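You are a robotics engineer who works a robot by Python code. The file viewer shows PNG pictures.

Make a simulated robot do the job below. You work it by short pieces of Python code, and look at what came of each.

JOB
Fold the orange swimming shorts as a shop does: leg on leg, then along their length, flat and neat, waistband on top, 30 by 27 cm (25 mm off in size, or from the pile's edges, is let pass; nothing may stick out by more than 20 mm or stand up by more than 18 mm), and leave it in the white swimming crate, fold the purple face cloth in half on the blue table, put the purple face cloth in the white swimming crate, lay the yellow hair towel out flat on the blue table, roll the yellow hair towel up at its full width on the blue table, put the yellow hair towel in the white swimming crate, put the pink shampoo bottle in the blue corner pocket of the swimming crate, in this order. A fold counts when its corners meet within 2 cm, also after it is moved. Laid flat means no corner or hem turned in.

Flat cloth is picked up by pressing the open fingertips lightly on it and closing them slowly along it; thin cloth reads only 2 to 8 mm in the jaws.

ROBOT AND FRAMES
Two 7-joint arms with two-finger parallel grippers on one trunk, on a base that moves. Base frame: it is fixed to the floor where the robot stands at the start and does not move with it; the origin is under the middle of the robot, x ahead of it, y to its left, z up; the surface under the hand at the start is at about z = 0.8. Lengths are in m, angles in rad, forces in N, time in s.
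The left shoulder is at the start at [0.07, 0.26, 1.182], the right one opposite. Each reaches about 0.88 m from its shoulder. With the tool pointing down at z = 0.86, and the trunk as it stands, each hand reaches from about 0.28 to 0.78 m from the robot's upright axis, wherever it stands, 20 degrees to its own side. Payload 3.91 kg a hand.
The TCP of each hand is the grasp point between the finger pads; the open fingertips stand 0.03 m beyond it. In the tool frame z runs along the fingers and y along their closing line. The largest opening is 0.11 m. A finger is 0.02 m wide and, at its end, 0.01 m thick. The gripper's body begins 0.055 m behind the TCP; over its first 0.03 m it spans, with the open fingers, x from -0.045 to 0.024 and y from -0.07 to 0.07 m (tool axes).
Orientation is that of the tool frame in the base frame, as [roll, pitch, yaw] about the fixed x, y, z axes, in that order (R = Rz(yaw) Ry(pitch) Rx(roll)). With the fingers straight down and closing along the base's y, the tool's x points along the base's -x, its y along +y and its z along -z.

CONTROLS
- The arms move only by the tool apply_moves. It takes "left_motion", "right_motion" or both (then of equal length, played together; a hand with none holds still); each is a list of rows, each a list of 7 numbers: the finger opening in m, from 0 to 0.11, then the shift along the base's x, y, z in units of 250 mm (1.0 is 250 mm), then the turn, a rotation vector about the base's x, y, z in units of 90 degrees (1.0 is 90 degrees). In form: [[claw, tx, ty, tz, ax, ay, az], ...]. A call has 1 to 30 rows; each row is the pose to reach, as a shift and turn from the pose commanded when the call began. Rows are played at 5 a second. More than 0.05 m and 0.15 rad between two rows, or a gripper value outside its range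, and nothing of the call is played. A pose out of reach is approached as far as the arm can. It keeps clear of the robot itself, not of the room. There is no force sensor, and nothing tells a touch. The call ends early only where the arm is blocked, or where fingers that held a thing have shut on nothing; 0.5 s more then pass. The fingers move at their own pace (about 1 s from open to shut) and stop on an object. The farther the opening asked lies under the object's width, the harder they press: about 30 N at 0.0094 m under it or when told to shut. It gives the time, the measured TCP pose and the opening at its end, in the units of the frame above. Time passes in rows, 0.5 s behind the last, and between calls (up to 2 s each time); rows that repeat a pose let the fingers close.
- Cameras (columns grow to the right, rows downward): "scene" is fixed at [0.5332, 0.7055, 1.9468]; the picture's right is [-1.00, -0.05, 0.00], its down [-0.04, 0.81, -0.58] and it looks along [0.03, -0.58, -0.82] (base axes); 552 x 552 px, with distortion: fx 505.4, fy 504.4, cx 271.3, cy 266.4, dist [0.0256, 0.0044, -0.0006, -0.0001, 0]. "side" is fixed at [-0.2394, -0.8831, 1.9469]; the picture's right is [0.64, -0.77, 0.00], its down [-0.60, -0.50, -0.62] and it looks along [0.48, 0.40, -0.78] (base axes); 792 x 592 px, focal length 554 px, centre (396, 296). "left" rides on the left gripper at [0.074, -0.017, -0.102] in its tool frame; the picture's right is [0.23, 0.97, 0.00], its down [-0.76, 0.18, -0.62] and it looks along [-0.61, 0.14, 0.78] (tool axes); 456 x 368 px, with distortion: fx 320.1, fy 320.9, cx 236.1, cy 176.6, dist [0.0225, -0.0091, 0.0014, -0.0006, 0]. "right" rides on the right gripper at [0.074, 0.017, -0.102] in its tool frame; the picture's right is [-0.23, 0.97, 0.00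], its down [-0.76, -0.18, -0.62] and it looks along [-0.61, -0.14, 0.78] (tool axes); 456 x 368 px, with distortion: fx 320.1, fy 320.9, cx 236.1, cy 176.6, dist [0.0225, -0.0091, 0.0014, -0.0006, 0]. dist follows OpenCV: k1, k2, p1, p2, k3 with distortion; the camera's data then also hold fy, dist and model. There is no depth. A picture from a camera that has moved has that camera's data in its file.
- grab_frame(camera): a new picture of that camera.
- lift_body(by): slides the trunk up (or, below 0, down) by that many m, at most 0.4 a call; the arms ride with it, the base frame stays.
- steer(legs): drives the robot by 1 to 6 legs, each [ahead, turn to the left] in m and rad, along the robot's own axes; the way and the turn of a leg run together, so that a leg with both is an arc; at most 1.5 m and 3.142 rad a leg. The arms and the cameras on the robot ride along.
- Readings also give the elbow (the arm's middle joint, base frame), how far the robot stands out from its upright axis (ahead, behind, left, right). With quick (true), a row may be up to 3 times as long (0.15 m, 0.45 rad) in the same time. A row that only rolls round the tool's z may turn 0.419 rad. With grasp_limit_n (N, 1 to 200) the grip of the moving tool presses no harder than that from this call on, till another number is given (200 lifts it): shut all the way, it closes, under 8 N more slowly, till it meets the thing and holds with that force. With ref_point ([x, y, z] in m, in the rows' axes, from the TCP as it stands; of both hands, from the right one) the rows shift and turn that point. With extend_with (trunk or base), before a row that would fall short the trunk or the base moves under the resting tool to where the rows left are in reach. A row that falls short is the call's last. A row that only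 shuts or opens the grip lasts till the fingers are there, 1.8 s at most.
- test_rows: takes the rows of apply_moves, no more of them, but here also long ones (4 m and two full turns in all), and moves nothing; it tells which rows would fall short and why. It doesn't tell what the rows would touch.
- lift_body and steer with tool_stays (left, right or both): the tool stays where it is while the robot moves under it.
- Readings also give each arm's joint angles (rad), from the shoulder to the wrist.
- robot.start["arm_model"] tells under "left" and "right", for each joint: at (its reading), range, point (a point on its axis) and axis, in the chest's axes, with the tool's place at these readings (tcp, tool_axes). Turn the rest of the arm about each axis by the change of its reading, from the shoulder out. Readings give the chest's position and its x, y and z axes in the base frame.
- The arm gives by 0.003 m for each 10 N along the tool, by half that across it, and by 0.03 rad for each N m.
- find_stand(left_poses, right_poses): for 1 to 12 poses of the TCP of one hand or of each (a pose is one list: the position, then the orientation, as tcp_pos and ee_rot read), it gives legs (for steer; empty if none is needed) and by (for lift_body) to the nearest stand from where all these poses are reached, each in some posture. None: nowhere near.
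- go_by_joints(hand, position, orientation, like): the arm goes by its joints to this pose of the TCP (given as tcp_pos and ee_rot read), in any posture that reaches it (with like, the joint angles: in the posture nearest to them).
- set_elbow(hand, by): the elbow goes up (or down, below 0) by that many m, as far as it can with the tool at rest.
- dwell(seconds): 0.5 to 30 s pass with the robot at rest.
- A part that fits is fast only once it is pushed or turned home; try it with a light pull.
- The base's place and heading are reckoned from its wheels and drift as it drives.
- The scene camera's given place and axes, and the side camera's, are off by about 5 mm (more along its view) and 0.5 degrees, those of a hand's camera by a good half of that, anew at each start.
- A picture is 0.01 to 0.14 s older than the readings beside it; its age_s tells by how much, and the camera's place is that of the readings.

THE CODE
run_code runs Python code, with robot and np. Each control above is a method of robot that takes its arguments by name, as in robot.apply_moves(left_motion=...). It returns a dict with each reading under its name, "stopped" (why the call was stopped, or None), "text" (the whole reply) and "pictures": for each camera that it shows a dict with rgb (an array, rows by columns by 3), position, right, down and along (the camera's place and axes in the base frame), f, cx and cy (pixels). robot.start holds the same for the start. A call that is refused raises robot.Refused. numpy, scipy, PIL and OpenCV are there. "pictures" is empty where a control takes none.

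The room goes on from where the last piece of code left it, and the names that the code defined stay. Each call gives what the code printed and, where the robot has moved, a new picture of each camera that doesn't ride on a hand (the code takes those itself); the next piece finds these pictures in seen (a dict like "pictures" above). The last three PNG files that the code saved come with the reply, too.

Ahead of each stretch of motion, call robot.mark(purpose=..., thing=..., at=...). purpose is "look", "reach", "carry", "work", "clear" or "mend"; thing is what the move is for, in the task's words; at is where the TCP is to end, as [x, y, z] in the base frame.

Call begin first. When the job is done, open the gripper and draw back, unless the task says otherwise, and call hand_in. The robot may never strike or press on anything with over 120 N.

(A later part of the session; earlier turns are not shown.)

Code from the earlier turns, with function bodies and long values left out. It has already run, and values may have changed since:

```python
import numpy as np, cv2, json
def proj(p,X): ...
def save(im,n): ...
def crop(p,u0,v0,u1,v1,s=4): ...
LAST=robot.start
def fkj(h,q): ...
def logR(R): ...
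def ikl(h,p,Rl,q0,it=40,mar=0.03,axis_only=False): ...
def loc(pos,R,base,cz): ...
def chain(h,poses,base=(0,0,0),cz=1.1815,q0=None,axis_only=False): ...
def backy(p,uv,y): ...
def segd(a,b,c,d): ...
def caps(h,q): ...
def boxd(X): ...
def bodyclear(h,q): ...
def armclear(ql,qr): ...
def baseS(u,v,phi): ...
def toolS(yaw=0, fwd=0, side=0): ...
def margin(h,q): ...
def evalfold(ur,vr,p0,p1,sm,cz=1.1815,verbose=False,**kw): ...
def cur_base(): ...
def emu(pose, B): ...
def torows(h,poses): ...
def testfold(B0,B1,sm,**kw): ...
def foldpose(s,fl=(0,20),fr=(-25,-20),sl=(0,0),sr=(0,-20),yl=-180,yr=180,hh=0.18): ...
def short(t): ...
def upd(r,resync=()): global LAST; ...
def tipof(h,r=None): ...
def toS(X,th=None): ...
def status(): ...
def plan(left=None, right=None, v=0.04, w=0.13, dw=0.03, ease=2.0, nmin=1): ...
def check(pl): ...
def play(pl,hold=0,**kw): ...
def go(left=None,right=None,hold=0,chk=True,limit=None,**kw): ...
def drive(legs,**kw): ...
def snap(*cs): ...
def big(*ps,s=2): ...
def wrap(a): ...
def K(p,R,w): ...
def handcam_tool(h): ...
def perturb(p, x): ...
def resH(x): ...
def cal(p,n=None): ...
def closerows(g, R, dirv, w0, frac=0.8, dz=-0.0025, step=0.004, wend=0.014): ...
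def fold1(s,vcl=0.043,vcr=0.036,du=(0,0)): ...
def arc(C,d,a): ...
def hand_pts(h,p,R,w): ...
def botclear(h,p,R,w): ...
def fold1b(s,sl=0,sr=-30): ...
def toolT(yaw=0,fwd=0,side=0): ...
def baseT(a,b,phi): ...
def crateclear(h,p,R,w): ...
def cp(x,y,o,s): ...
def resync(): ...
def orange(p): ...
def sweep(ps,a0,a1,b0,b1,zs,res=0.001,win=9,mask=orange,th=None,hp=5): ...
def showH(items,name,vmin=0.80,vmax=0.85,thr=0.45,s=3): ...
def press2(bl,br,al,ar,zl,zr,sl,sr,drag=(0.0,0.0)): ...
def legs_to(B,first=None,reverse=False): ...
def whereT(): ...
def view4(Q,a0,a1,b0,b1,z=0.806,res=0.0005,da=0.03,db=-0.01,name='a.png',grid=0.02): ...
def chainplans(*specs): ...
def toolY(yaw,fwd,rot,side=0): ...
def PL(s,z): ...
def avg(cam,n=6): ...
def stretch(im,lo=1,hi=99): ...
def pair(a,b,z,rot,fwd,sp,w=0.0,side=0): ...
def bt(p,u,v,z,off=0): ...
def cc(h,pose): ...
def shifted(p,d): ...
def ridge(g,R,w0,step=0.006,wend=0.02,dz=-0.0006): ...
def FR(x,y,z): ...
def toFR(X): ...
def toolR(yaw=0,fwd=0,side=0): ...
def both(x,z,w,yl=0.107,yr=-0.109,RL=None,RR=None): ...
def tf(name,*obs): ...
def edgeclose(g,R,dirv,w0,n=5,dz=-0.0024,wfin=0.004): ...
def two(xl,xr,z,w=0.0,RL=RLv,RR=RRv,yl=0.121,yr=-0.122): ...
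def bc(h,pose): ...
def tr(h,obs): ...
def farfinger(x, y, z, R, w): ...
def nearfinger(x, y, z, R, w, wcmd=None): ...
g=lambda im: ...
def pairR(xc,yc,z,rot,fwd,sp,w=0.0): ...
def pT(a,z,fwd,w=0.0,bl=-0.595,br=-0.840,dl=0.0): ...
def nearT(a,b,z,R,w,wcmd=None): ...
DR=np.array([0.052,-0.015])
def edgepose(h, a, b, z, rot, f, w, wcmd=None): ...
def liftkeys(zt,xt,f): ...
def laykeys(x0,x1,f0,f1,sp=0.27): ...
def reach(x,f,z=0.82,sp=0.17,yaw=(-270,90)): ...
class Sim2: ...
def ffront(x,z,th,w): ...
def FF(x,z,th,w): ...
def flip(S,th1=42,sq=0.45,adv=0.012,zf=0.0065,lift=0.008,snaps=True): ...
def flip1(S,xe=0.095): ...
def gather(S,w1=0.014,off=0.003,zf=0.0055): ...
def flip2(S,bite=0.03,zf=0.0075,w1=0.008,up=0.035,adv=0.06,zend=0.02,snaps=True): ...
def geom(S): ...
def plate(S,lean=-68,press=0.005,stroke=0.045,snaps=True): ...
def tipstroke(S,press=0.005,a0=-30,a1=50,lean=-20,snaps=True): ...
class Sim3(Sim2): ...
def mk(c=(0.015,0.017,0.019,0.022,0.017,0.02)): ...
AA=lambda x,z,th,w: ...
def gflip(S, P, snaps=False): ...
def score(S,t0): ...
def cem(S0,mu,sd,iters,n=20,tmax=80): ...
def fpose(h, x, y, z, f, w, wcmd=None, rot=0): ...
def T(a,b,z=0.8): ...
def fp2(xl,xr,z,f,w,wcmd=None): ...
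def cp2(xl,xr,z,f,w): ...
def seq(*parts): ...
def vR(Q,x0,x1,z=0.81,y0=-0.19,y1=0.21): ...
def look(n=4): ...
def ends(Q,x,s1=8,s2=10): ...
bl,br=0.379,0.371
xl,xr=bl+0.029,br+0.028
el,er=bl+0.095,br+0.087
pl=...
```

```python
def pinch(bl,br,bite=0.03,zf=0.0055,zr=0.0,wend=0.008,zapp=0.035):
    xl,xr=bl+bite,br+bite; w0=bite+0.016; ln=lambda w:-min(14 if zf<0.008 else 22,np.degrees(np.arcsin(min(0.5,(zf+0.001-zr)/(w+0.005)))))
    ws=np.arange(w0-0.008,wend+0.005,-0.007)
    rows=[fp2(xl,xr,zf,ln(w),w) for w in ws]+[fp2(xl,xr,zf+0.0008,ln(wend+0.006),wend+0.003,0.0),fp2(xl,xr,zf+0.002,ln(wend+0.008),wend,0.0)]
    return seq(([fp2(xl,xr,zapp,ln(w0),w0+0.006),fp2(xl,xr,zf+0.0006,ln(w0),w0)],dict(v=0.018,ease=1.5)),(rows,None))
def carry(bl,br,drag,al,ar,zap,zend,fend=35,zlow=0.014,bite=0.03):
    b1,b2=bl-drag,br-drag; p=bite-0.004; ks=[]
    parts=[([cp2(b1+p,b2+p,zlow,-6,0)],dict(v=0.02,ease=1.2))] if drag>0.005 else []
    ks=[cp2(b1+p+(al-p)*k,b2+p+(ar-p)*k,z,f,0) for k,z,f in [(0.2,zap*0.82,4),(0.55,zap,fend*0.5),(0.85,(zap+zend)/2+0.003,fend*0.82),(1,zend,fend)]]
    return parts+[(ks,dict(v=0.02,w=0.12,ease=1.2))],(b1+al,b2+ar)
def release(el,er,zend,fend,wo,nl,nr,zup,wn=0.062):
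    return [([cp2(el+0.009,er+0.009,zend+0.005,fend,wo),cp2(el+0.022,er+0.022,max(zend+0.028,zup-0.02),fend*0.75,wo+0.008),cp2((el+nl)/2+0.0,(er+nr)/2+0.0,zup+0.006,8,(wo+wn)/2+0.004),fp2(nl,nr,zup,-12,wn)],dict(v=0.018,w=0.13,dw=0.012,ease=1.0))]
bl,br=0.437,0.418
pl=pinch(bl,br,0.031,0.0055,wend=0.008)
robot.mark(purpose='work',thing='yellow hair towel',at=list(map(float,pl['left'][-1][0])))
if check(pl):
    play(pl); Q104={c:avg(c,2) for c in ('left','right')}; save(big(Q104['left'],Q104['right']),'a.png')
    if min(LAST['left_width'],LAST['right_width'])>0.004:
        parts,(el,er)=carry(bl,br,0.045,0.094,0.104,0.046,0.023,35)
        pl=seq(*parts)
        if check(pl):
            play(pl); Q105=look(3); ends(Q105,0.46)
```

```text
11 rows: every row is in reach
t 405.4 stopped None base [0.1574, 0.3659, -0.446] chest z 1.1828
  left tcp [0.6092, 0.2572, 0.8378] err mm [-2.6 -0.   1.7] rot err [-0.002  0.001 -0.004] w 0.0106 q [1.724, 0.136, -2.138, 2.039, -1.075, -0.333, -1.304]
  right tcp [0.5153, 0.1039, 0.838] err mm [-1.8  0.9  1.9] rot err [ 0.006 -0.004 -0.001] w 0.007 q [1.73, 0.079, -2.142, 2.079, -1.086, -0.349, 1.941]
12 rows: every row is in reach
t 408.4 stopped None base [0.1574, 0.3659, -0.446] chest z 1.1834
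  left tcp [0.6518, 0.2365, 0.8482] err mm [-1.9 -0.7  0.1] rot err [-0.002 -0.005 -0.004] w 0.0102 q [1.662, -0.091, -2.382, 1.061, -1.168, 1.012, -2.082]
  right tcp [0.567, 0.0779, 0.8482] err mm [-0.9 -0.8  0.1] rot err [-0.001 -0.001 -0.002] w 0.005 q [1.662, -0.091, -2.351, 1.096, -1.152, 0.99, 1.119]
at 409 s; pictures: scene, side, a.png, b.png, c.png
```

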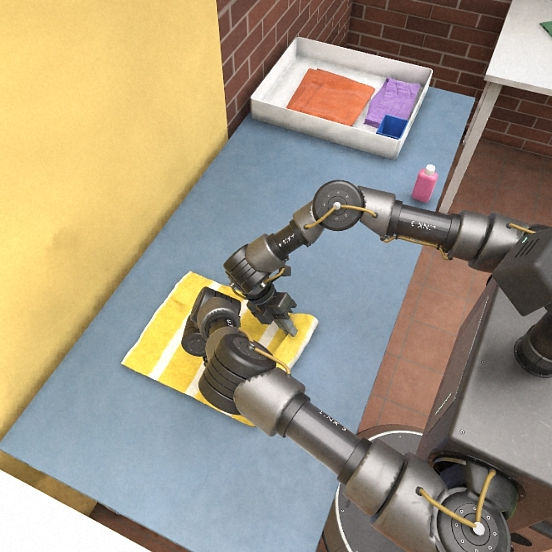

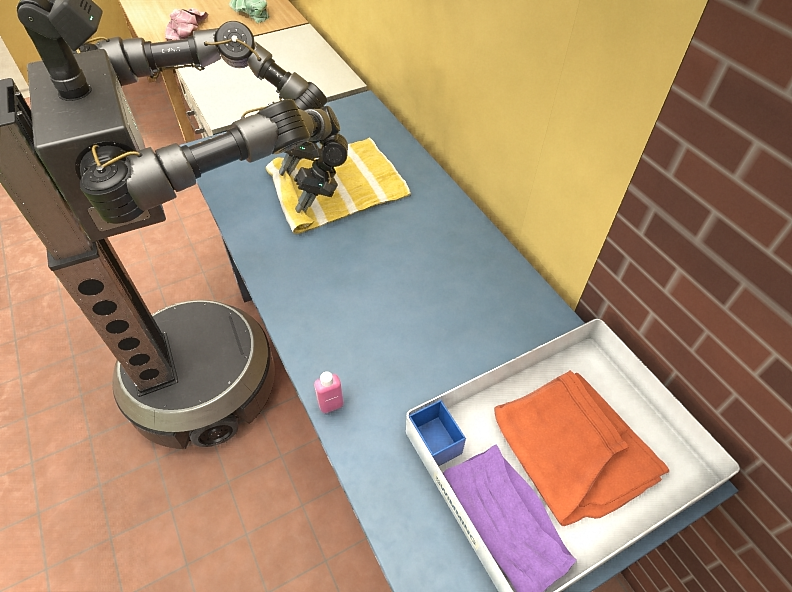

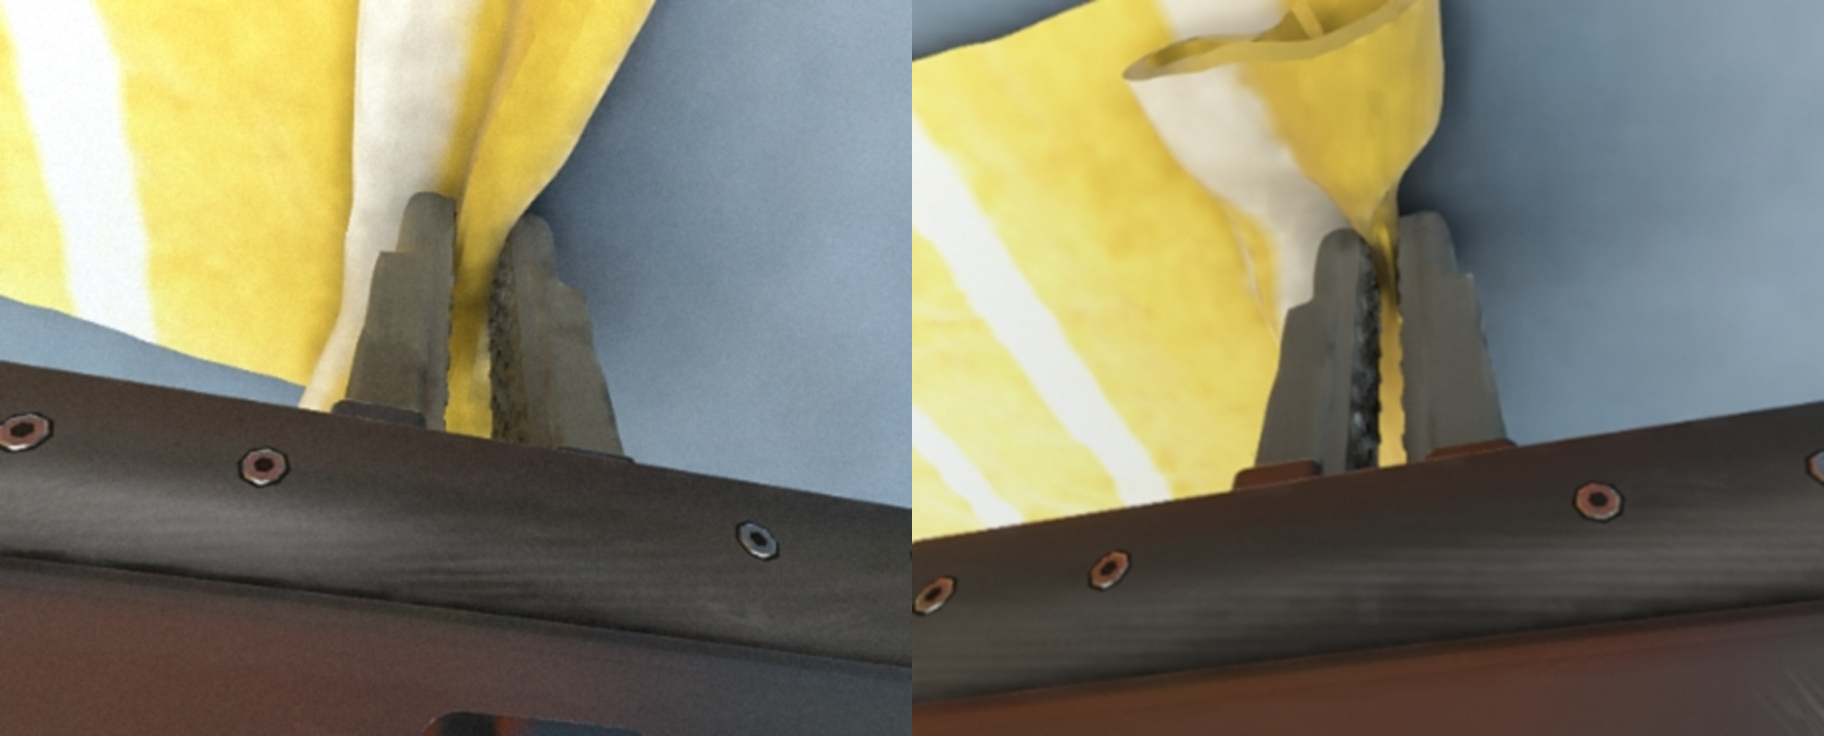

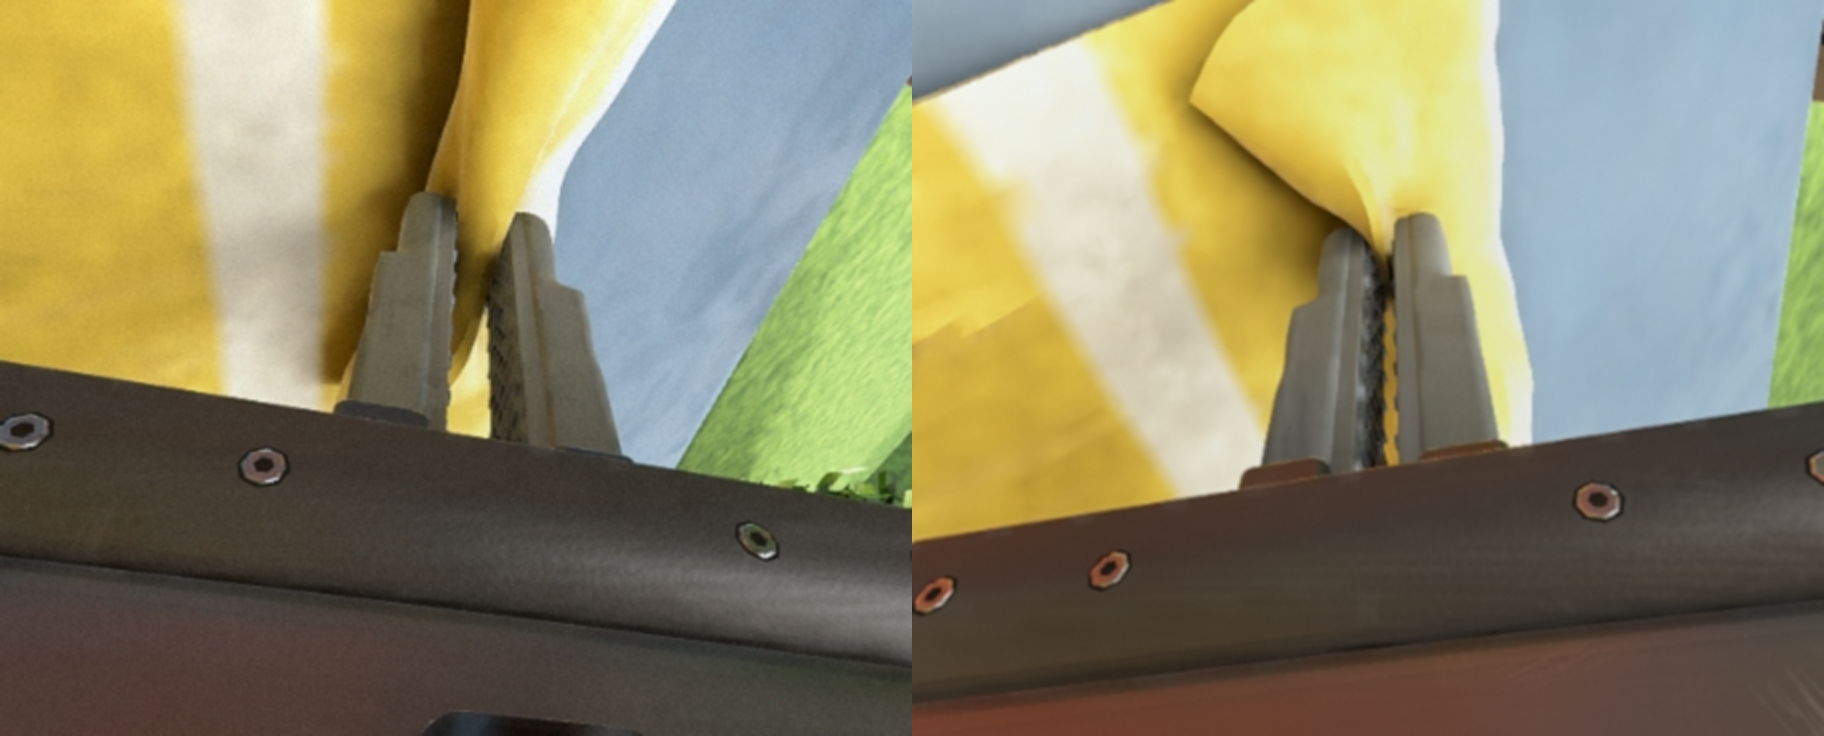

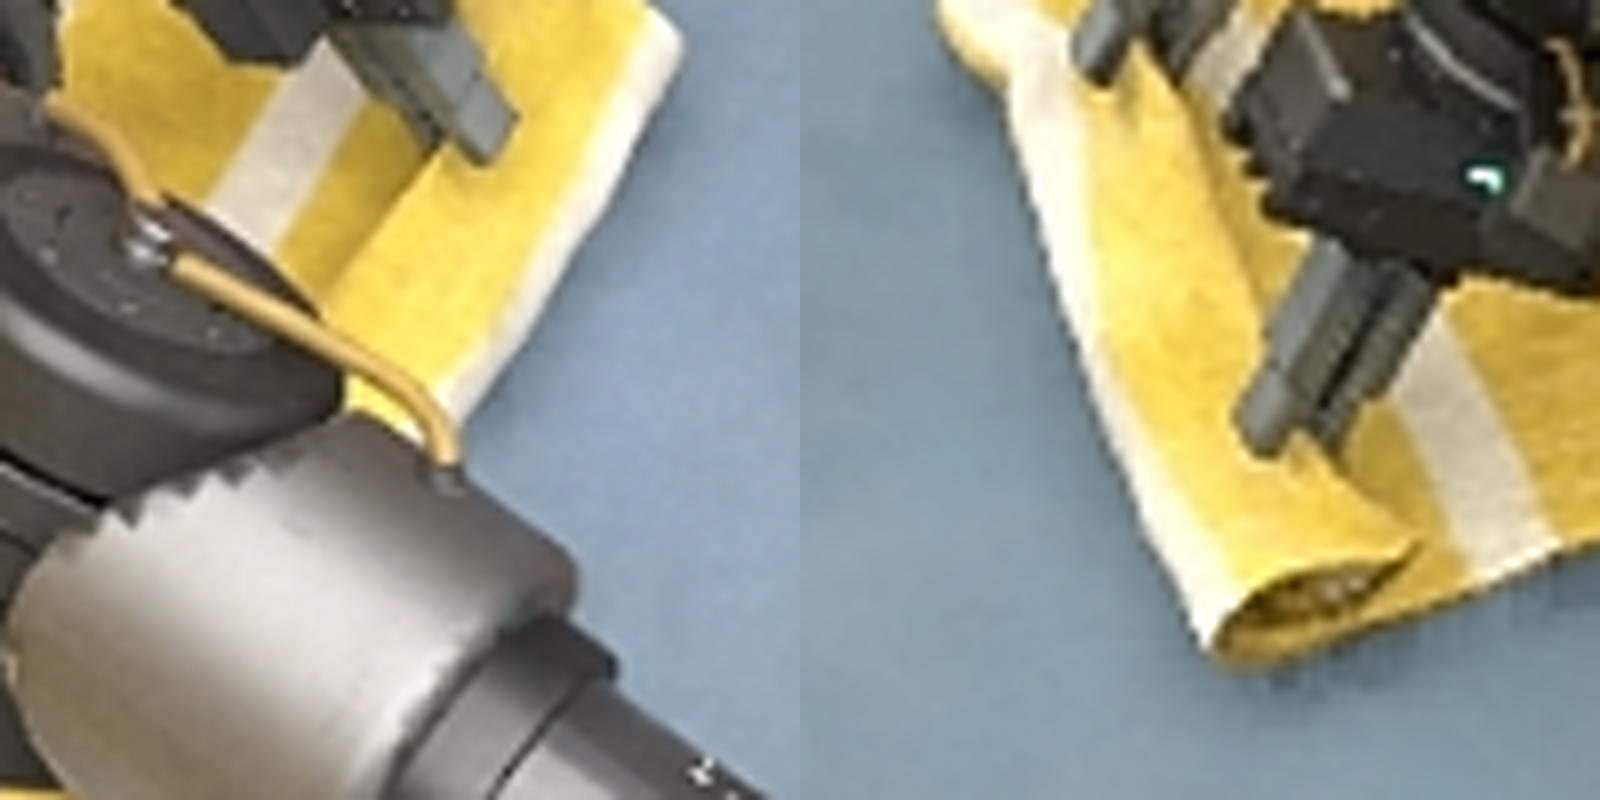

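```python
pl=seq(*release(el,er,0.023,35,0.028,0.478,0.472,0.066))
robot.mark(purpose='work',thing='yellow hair towel',at=list(map(float,pl['left'][-1][0])))
if check(pl):
    play(pl); Q106=look(); vR(Q106,0.38,0.60,z=0.815); ends(Q106,0.46)
```

```text
11 rows: every row is in reach
t 411.4 stopped None base [0.1574, 0.3659, -0.446] chest z 1.182
  left tcp [0.5971, 0.2634, 0.8894] err mm [-0.8 -0.5  0. ] rot err [-0.    -0.    -0.001] w 0.0631 q [1.833, 0.159, -2.056, 2.138, -1.133, -0.204, -1.222]
  right tcp [0.5134, 0.1037, 0.8889] err mm [-1.5 -0.4 -0.5] rot err [ 0.    -0.004 -0.002] w 0.0631 q [1.841, 0.11, -2.063, 2.14, -1.122, -0.206, 1.972]
at 411 s; pictures: scene, side, b.png, a.png, c.png
```

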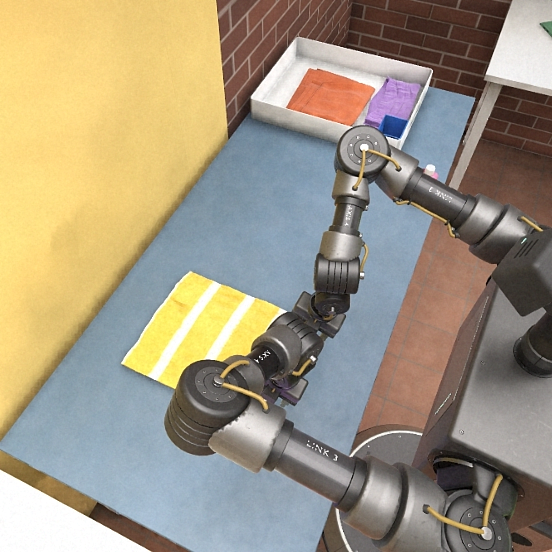

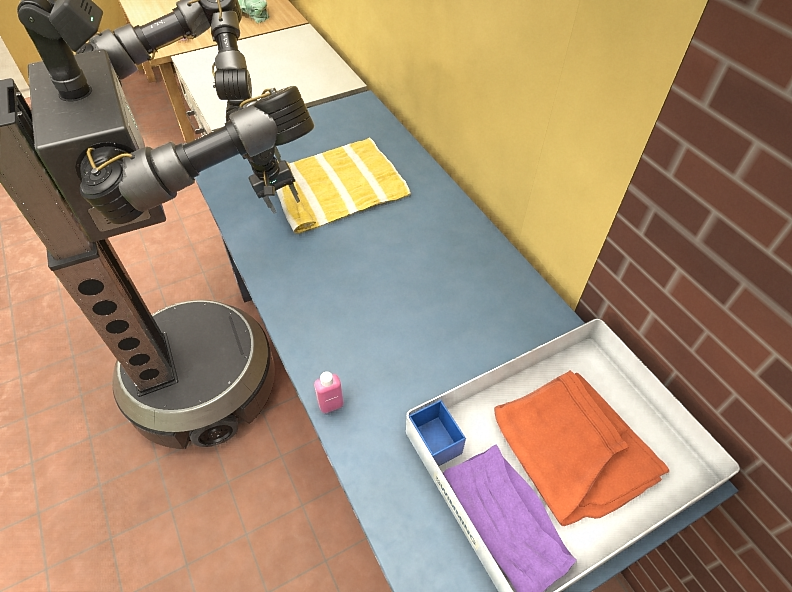

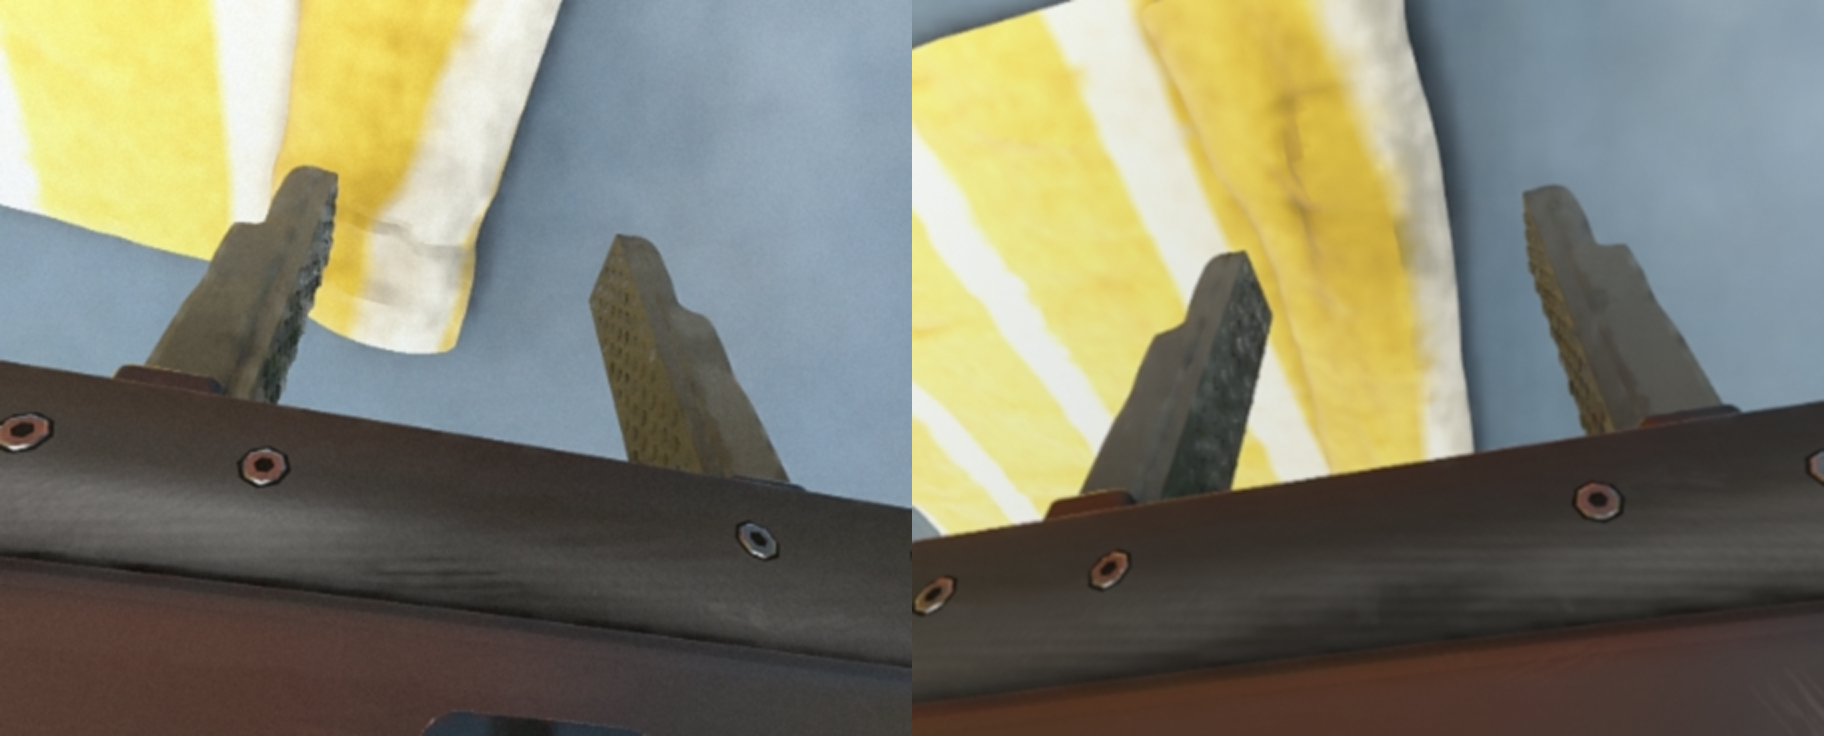

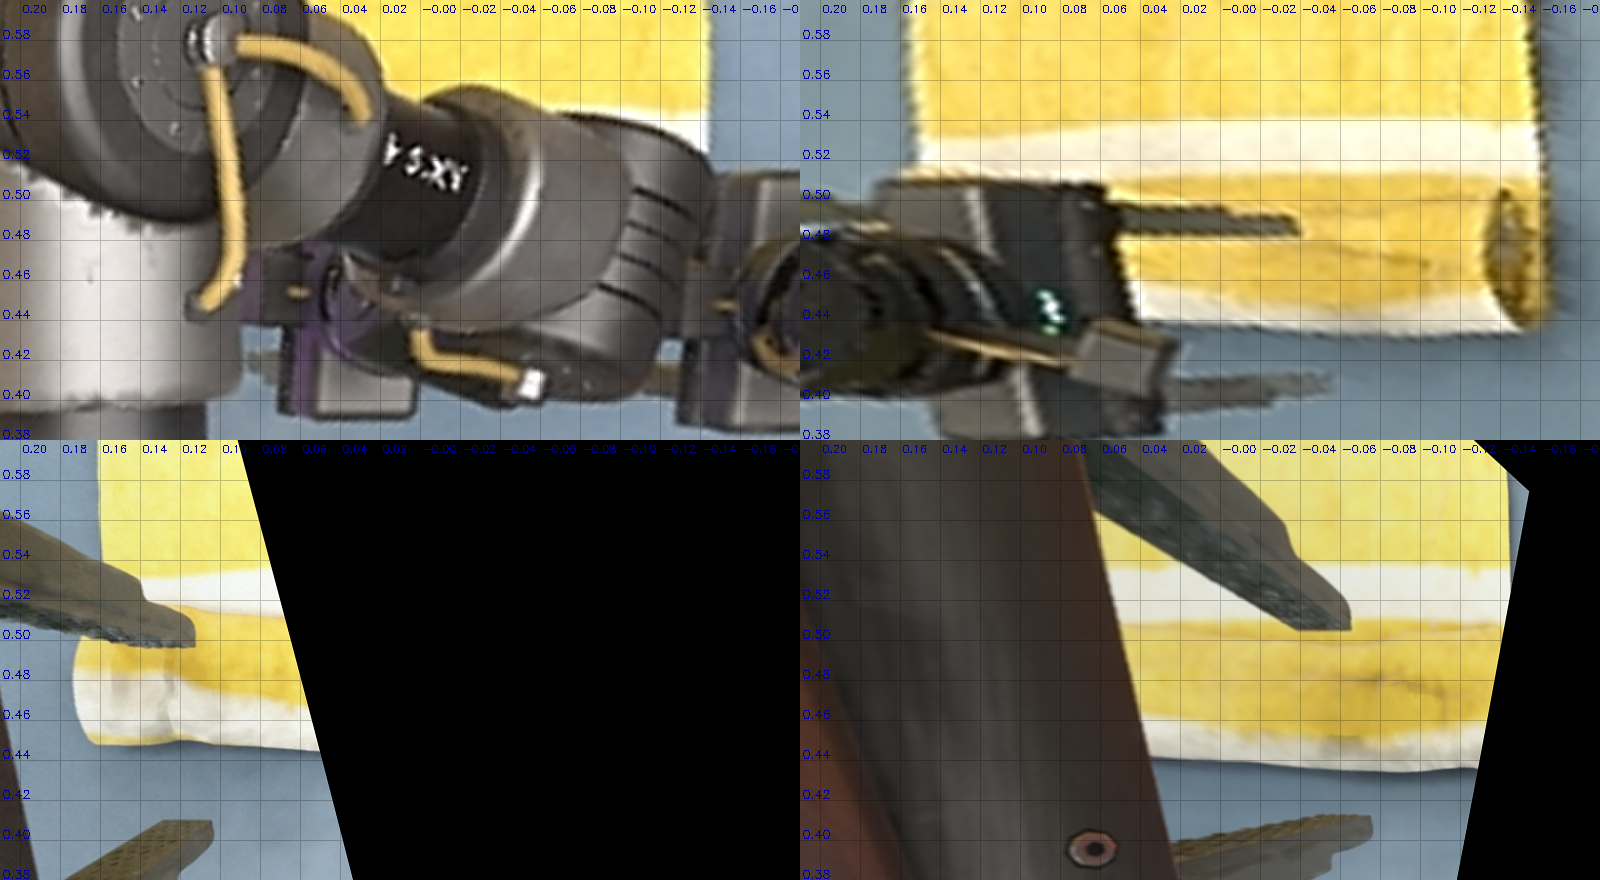

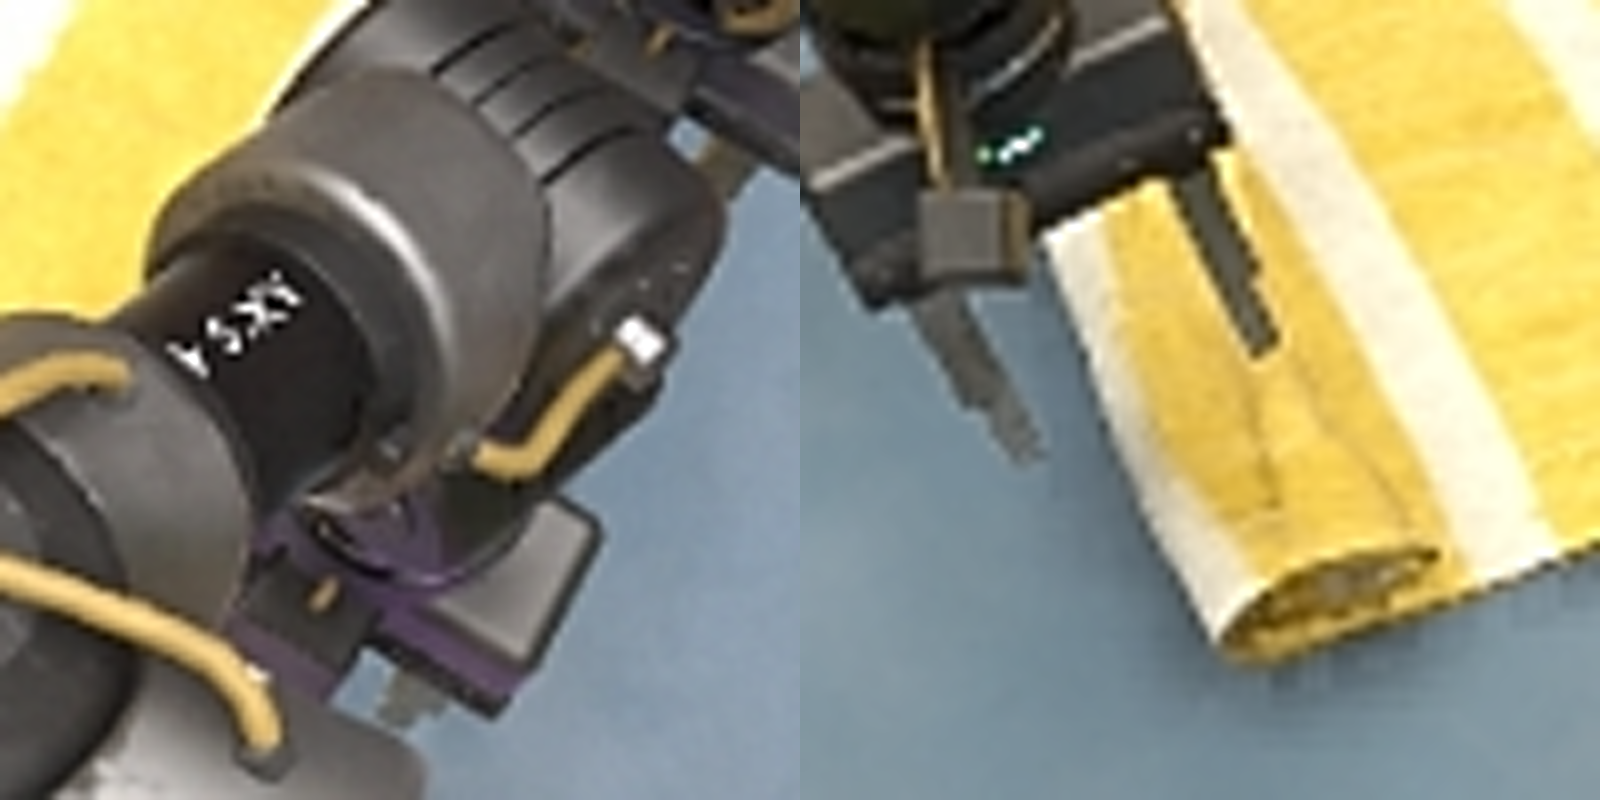

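```python
def spiral(P0,Lr,d=0.0056,h0=0.012,N=31,Ltot=0.57):
    # stadium spiral with inner perimeter P0, Lr of the length rolled; built from the hem outward
    f=max(0,(P0-np.pi*h0)/2); pts=[]; th=0
    for k in range(40):
        r=h0/2+k*d/2; sgn=1 if k%2==0 else -1
        cz=0 if k%2==0 else d/2
        a=np.linspace(0,np.pi,30)
        if k%2==0: seg=np.r_[np.linspace(-f/2,f/2,20)-1j*r, f/2+r*np.exp(1j*(a-np.pi/2))]
        else: seg=np.r_[np.linspace(f/2,-f/2,20)+1j*(r-d/2), -f/2-1j*d/2+r*np.exp(1j*(a+np.pi/2))]
        pts.append(seg)
    p=np.concatenate(pts); s=np.r_[0,np.cumsum(np.abs(np.diff(p)))]; keep=np.r_[True,np.diff(s)>1e-9]; p,s=p[keep],s[keep]
    u=np.arange(N)*Ltot/(N-1); q=np.interp(np.minimum(u,Lr),s,p.real)+1j*np.interp(np.minimum(u,Lr),s,p.imag)
    return q
rows=[]
for P0 in (0.085,0.105,0.125):
    Sx=Sim3(c=[0.011,0.013,0.015,0.018,0.013,0.015],mcc=[0.9]*6,mct=[0.5]*6,mf=[1.]*6,thf=[0.15,0.15,0.15,0.15,0.4,0.4],d=0.005)
    q=spiral(P0,0.57,d=0.0062,h0=0.02); e=np.diff(q); q=np.r_[0,np.cumsum(e/np.abs(e)*Sx.s)]; q=q-1j*q.imag.min()+0.003j; q-=q.real.min()
    Sx.p[:]=q; Sx.h[:]=[0,0.3,0,0.05]; Sx.run(Sx.h,0.01); Sx.run(Sx.h,1.2); r=Sx.roll(); rows+=Sx.frames[-1:]
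    print(P0,'turns',Sx.turns().round(1),'W',((r[:,1]-r[:,0])*1000).round(),'H',(r[:,2]*1000).round())
Sx.frames=rows; Sx.show('a.png',sc=1800,H=0.07)
```

```text
0.085 turns [3.7 3.7 3.7 3.7 3.7 3.7] W [89. 86. 87. 86. 87. 87.] H [52. 54. 55. 55. 54. 55.]
0.105 turns [3.3 3.6 3.6 3.  3.6 3.6] W [ 92. 104. 101.  75. 108. 102.] H [43. 43. 51. 54. 44. 52.]
0.125 turns [3. 3. 3. 3. 3. 3.] W [89. 89. 90. 88. 90. 91.] H [51. 51. 47. 51. 50. 47.]
at 411 s; pictures: a.png
```

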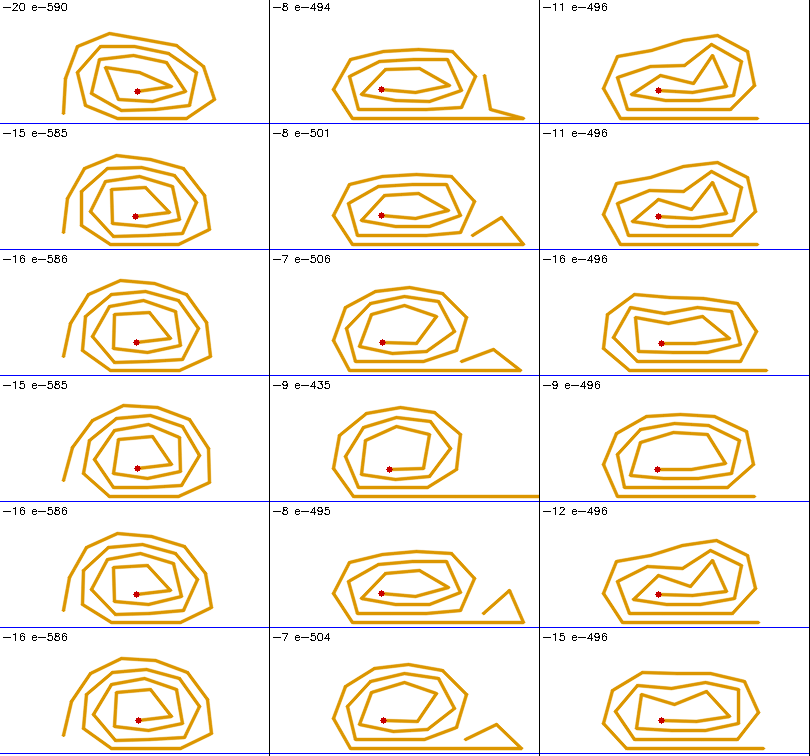

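```python
Q=look(); vR(Q,0.38,0.86,z=0.815); ends(Q,0.48); status()
```

```text
t 411.4 stopped None base [0.1574, 0.3659, -0.446] chest z 1.182
  left tcp [0.5971, 0.2634, 0.8894] err mm [-0.8 -0.5  0. ] rot err [-0.    -0.    -0.001] w 0.0631 q [1.833, 0.159, -2.056, 2.138, -1.133, -0.204, -1.222]
  right tcp [0.5134, 0.1037, 0.8889] err mm [-1.5 -0.4 -0.5] rot err [ 0.    -0.004 -0.002] w 0.0631 q [1.841, 0.11, -2.063, 2.14, -1.122, -0.206, 1.972]
at 411 s; pictures: b.png, a.png, c.png
```

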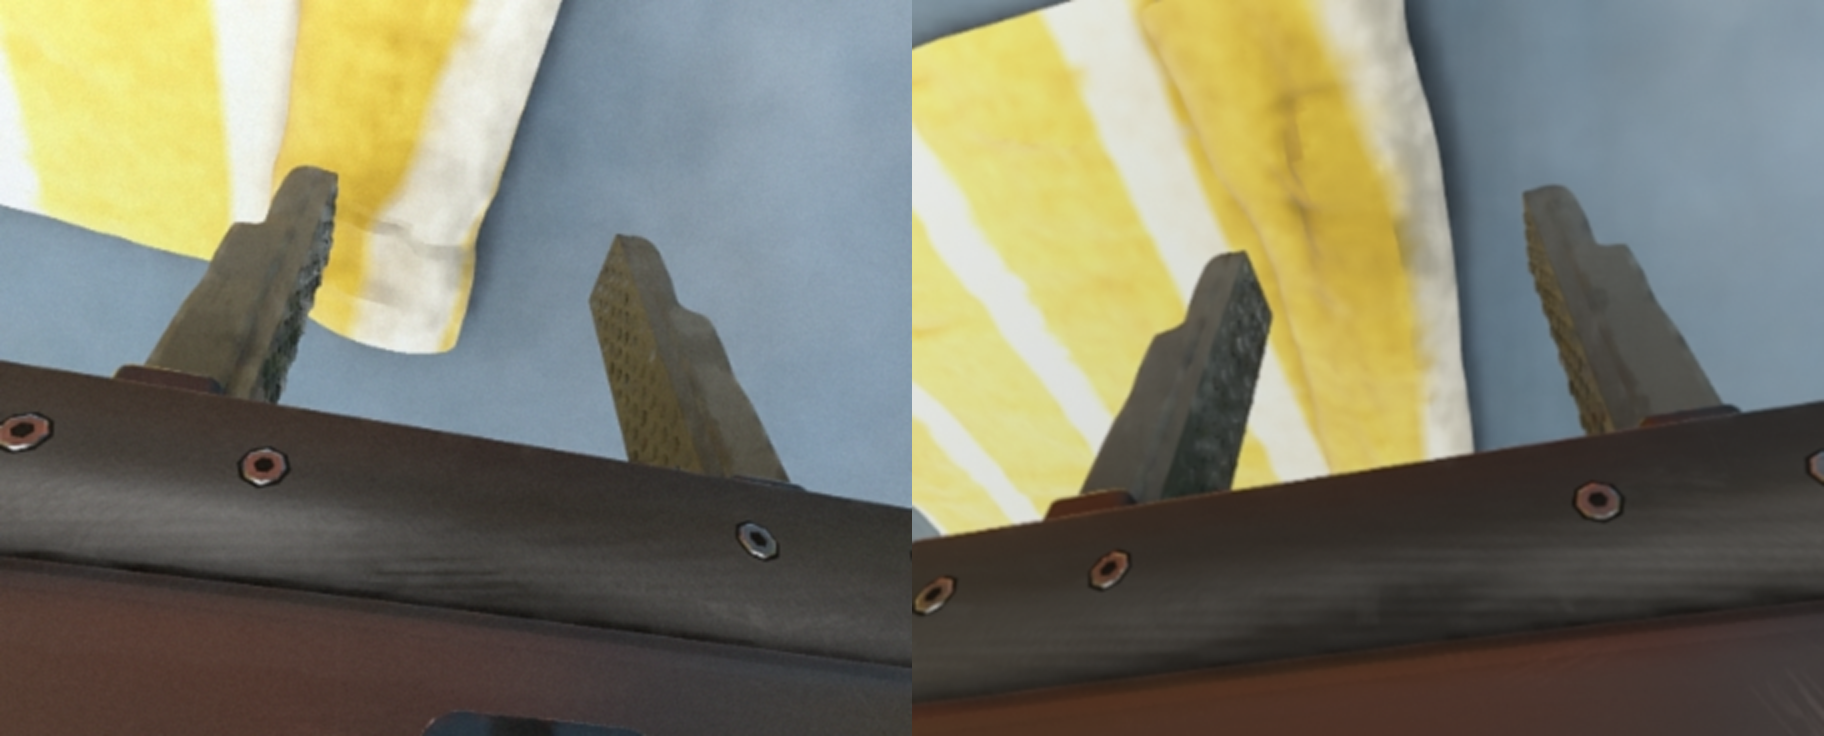

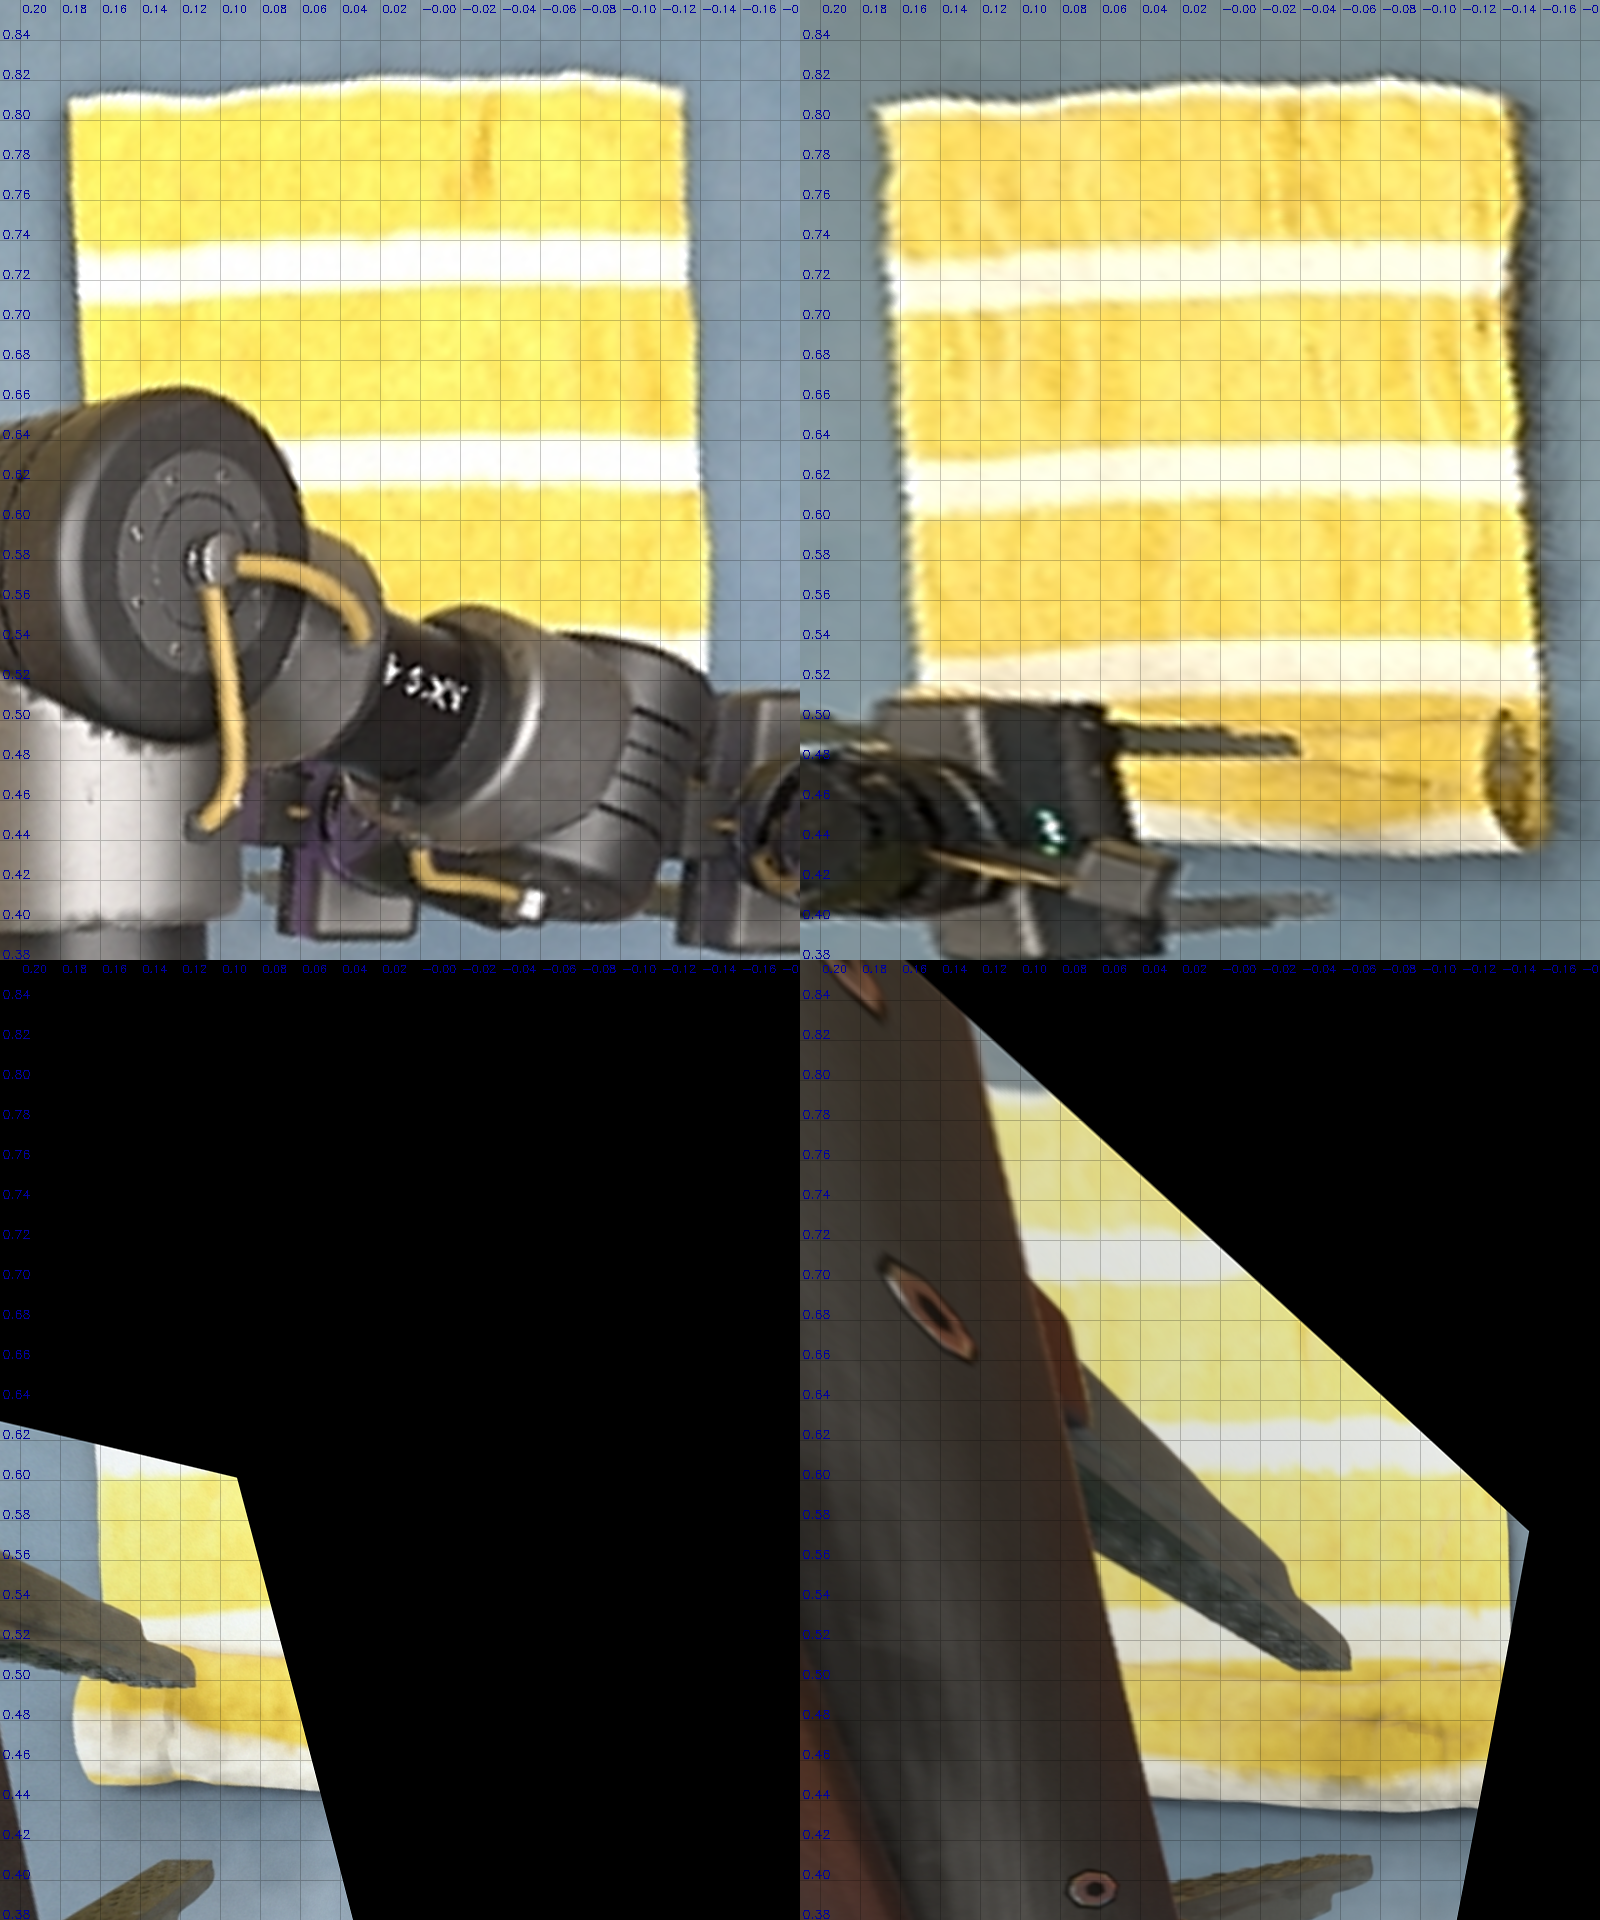

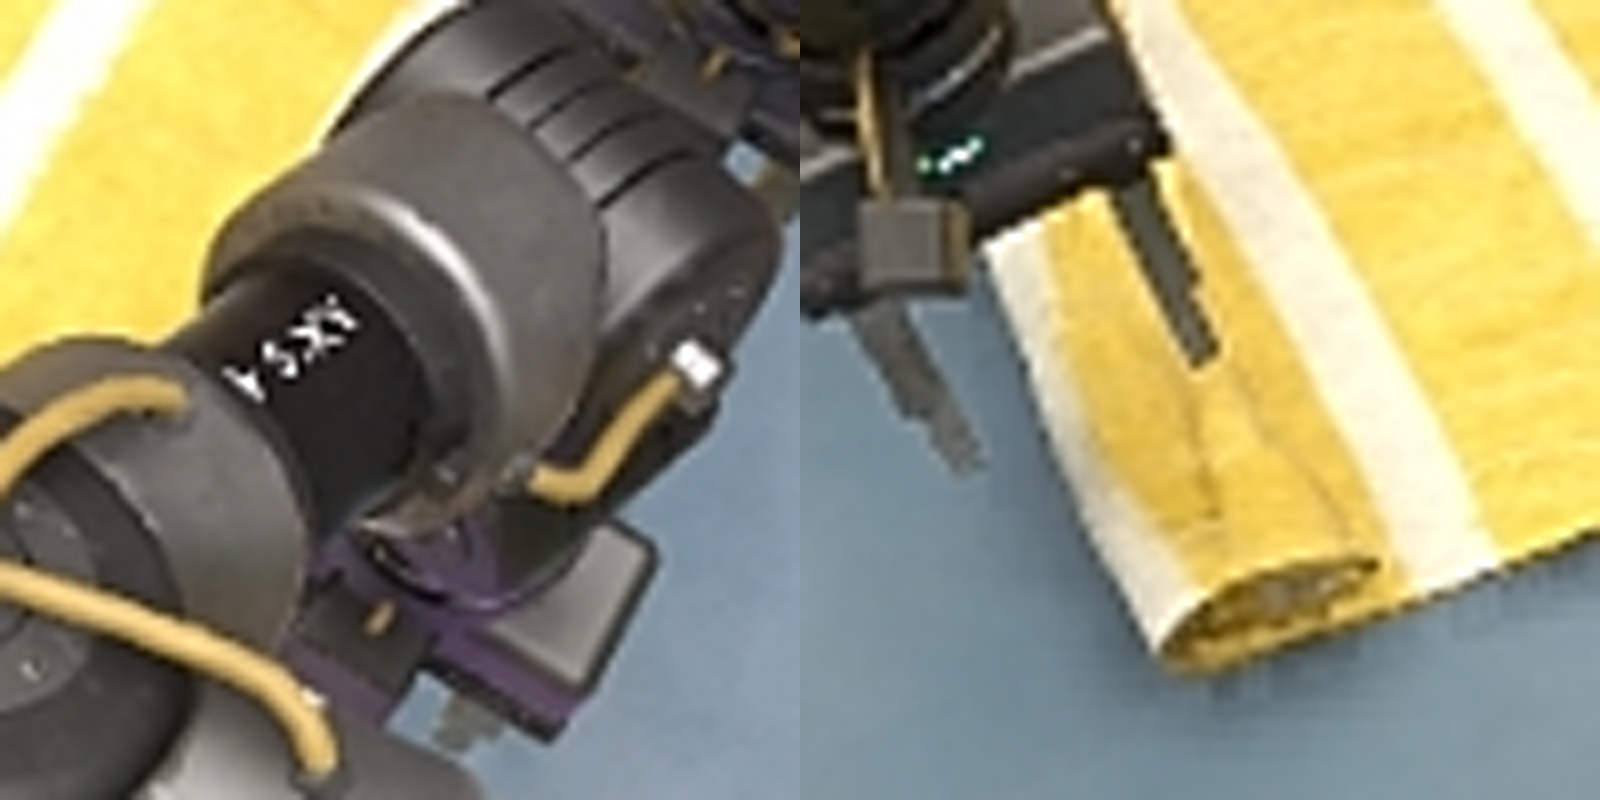

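```python
bl,br=0.446,0.434
pl=pinch(bl,br,bite=0.033,zf=0.0078,wend=0.011,zapp=0.04)
robot.mark(purpose='work',thing='yellow hair towel',at=[float(v) for v in pl['left'][-1][0]])
if check(pl): play(pl)
Q=look(); ends(Q,0.47)
```

```text
11 rows: every row is in reach
t 414.0 stopped None base [0.1573, 0.3659, -0.446] chest z 1.1834
  left tcp [0.618, 0.2528, 0.8398] err mm [-2.5 -0.3  1.7] rot err [-0.004 -0.004 -0.002] w 0.0067 q [1.712, 0.15, -2.115, 2.007, -1.093, -0.325, -1.337]
  right tcp [0.53, 0.0966, 0.8407] err mm [-2.   0.7  2.6] rot err [ 0.002 -0.007  0.001] w 0.0083 q [1.731, 0.096, -2.136, 2.03, -1.077, -0.323, 1.876]
at 414 s; pictures: scene, side, b.png, c.png
```

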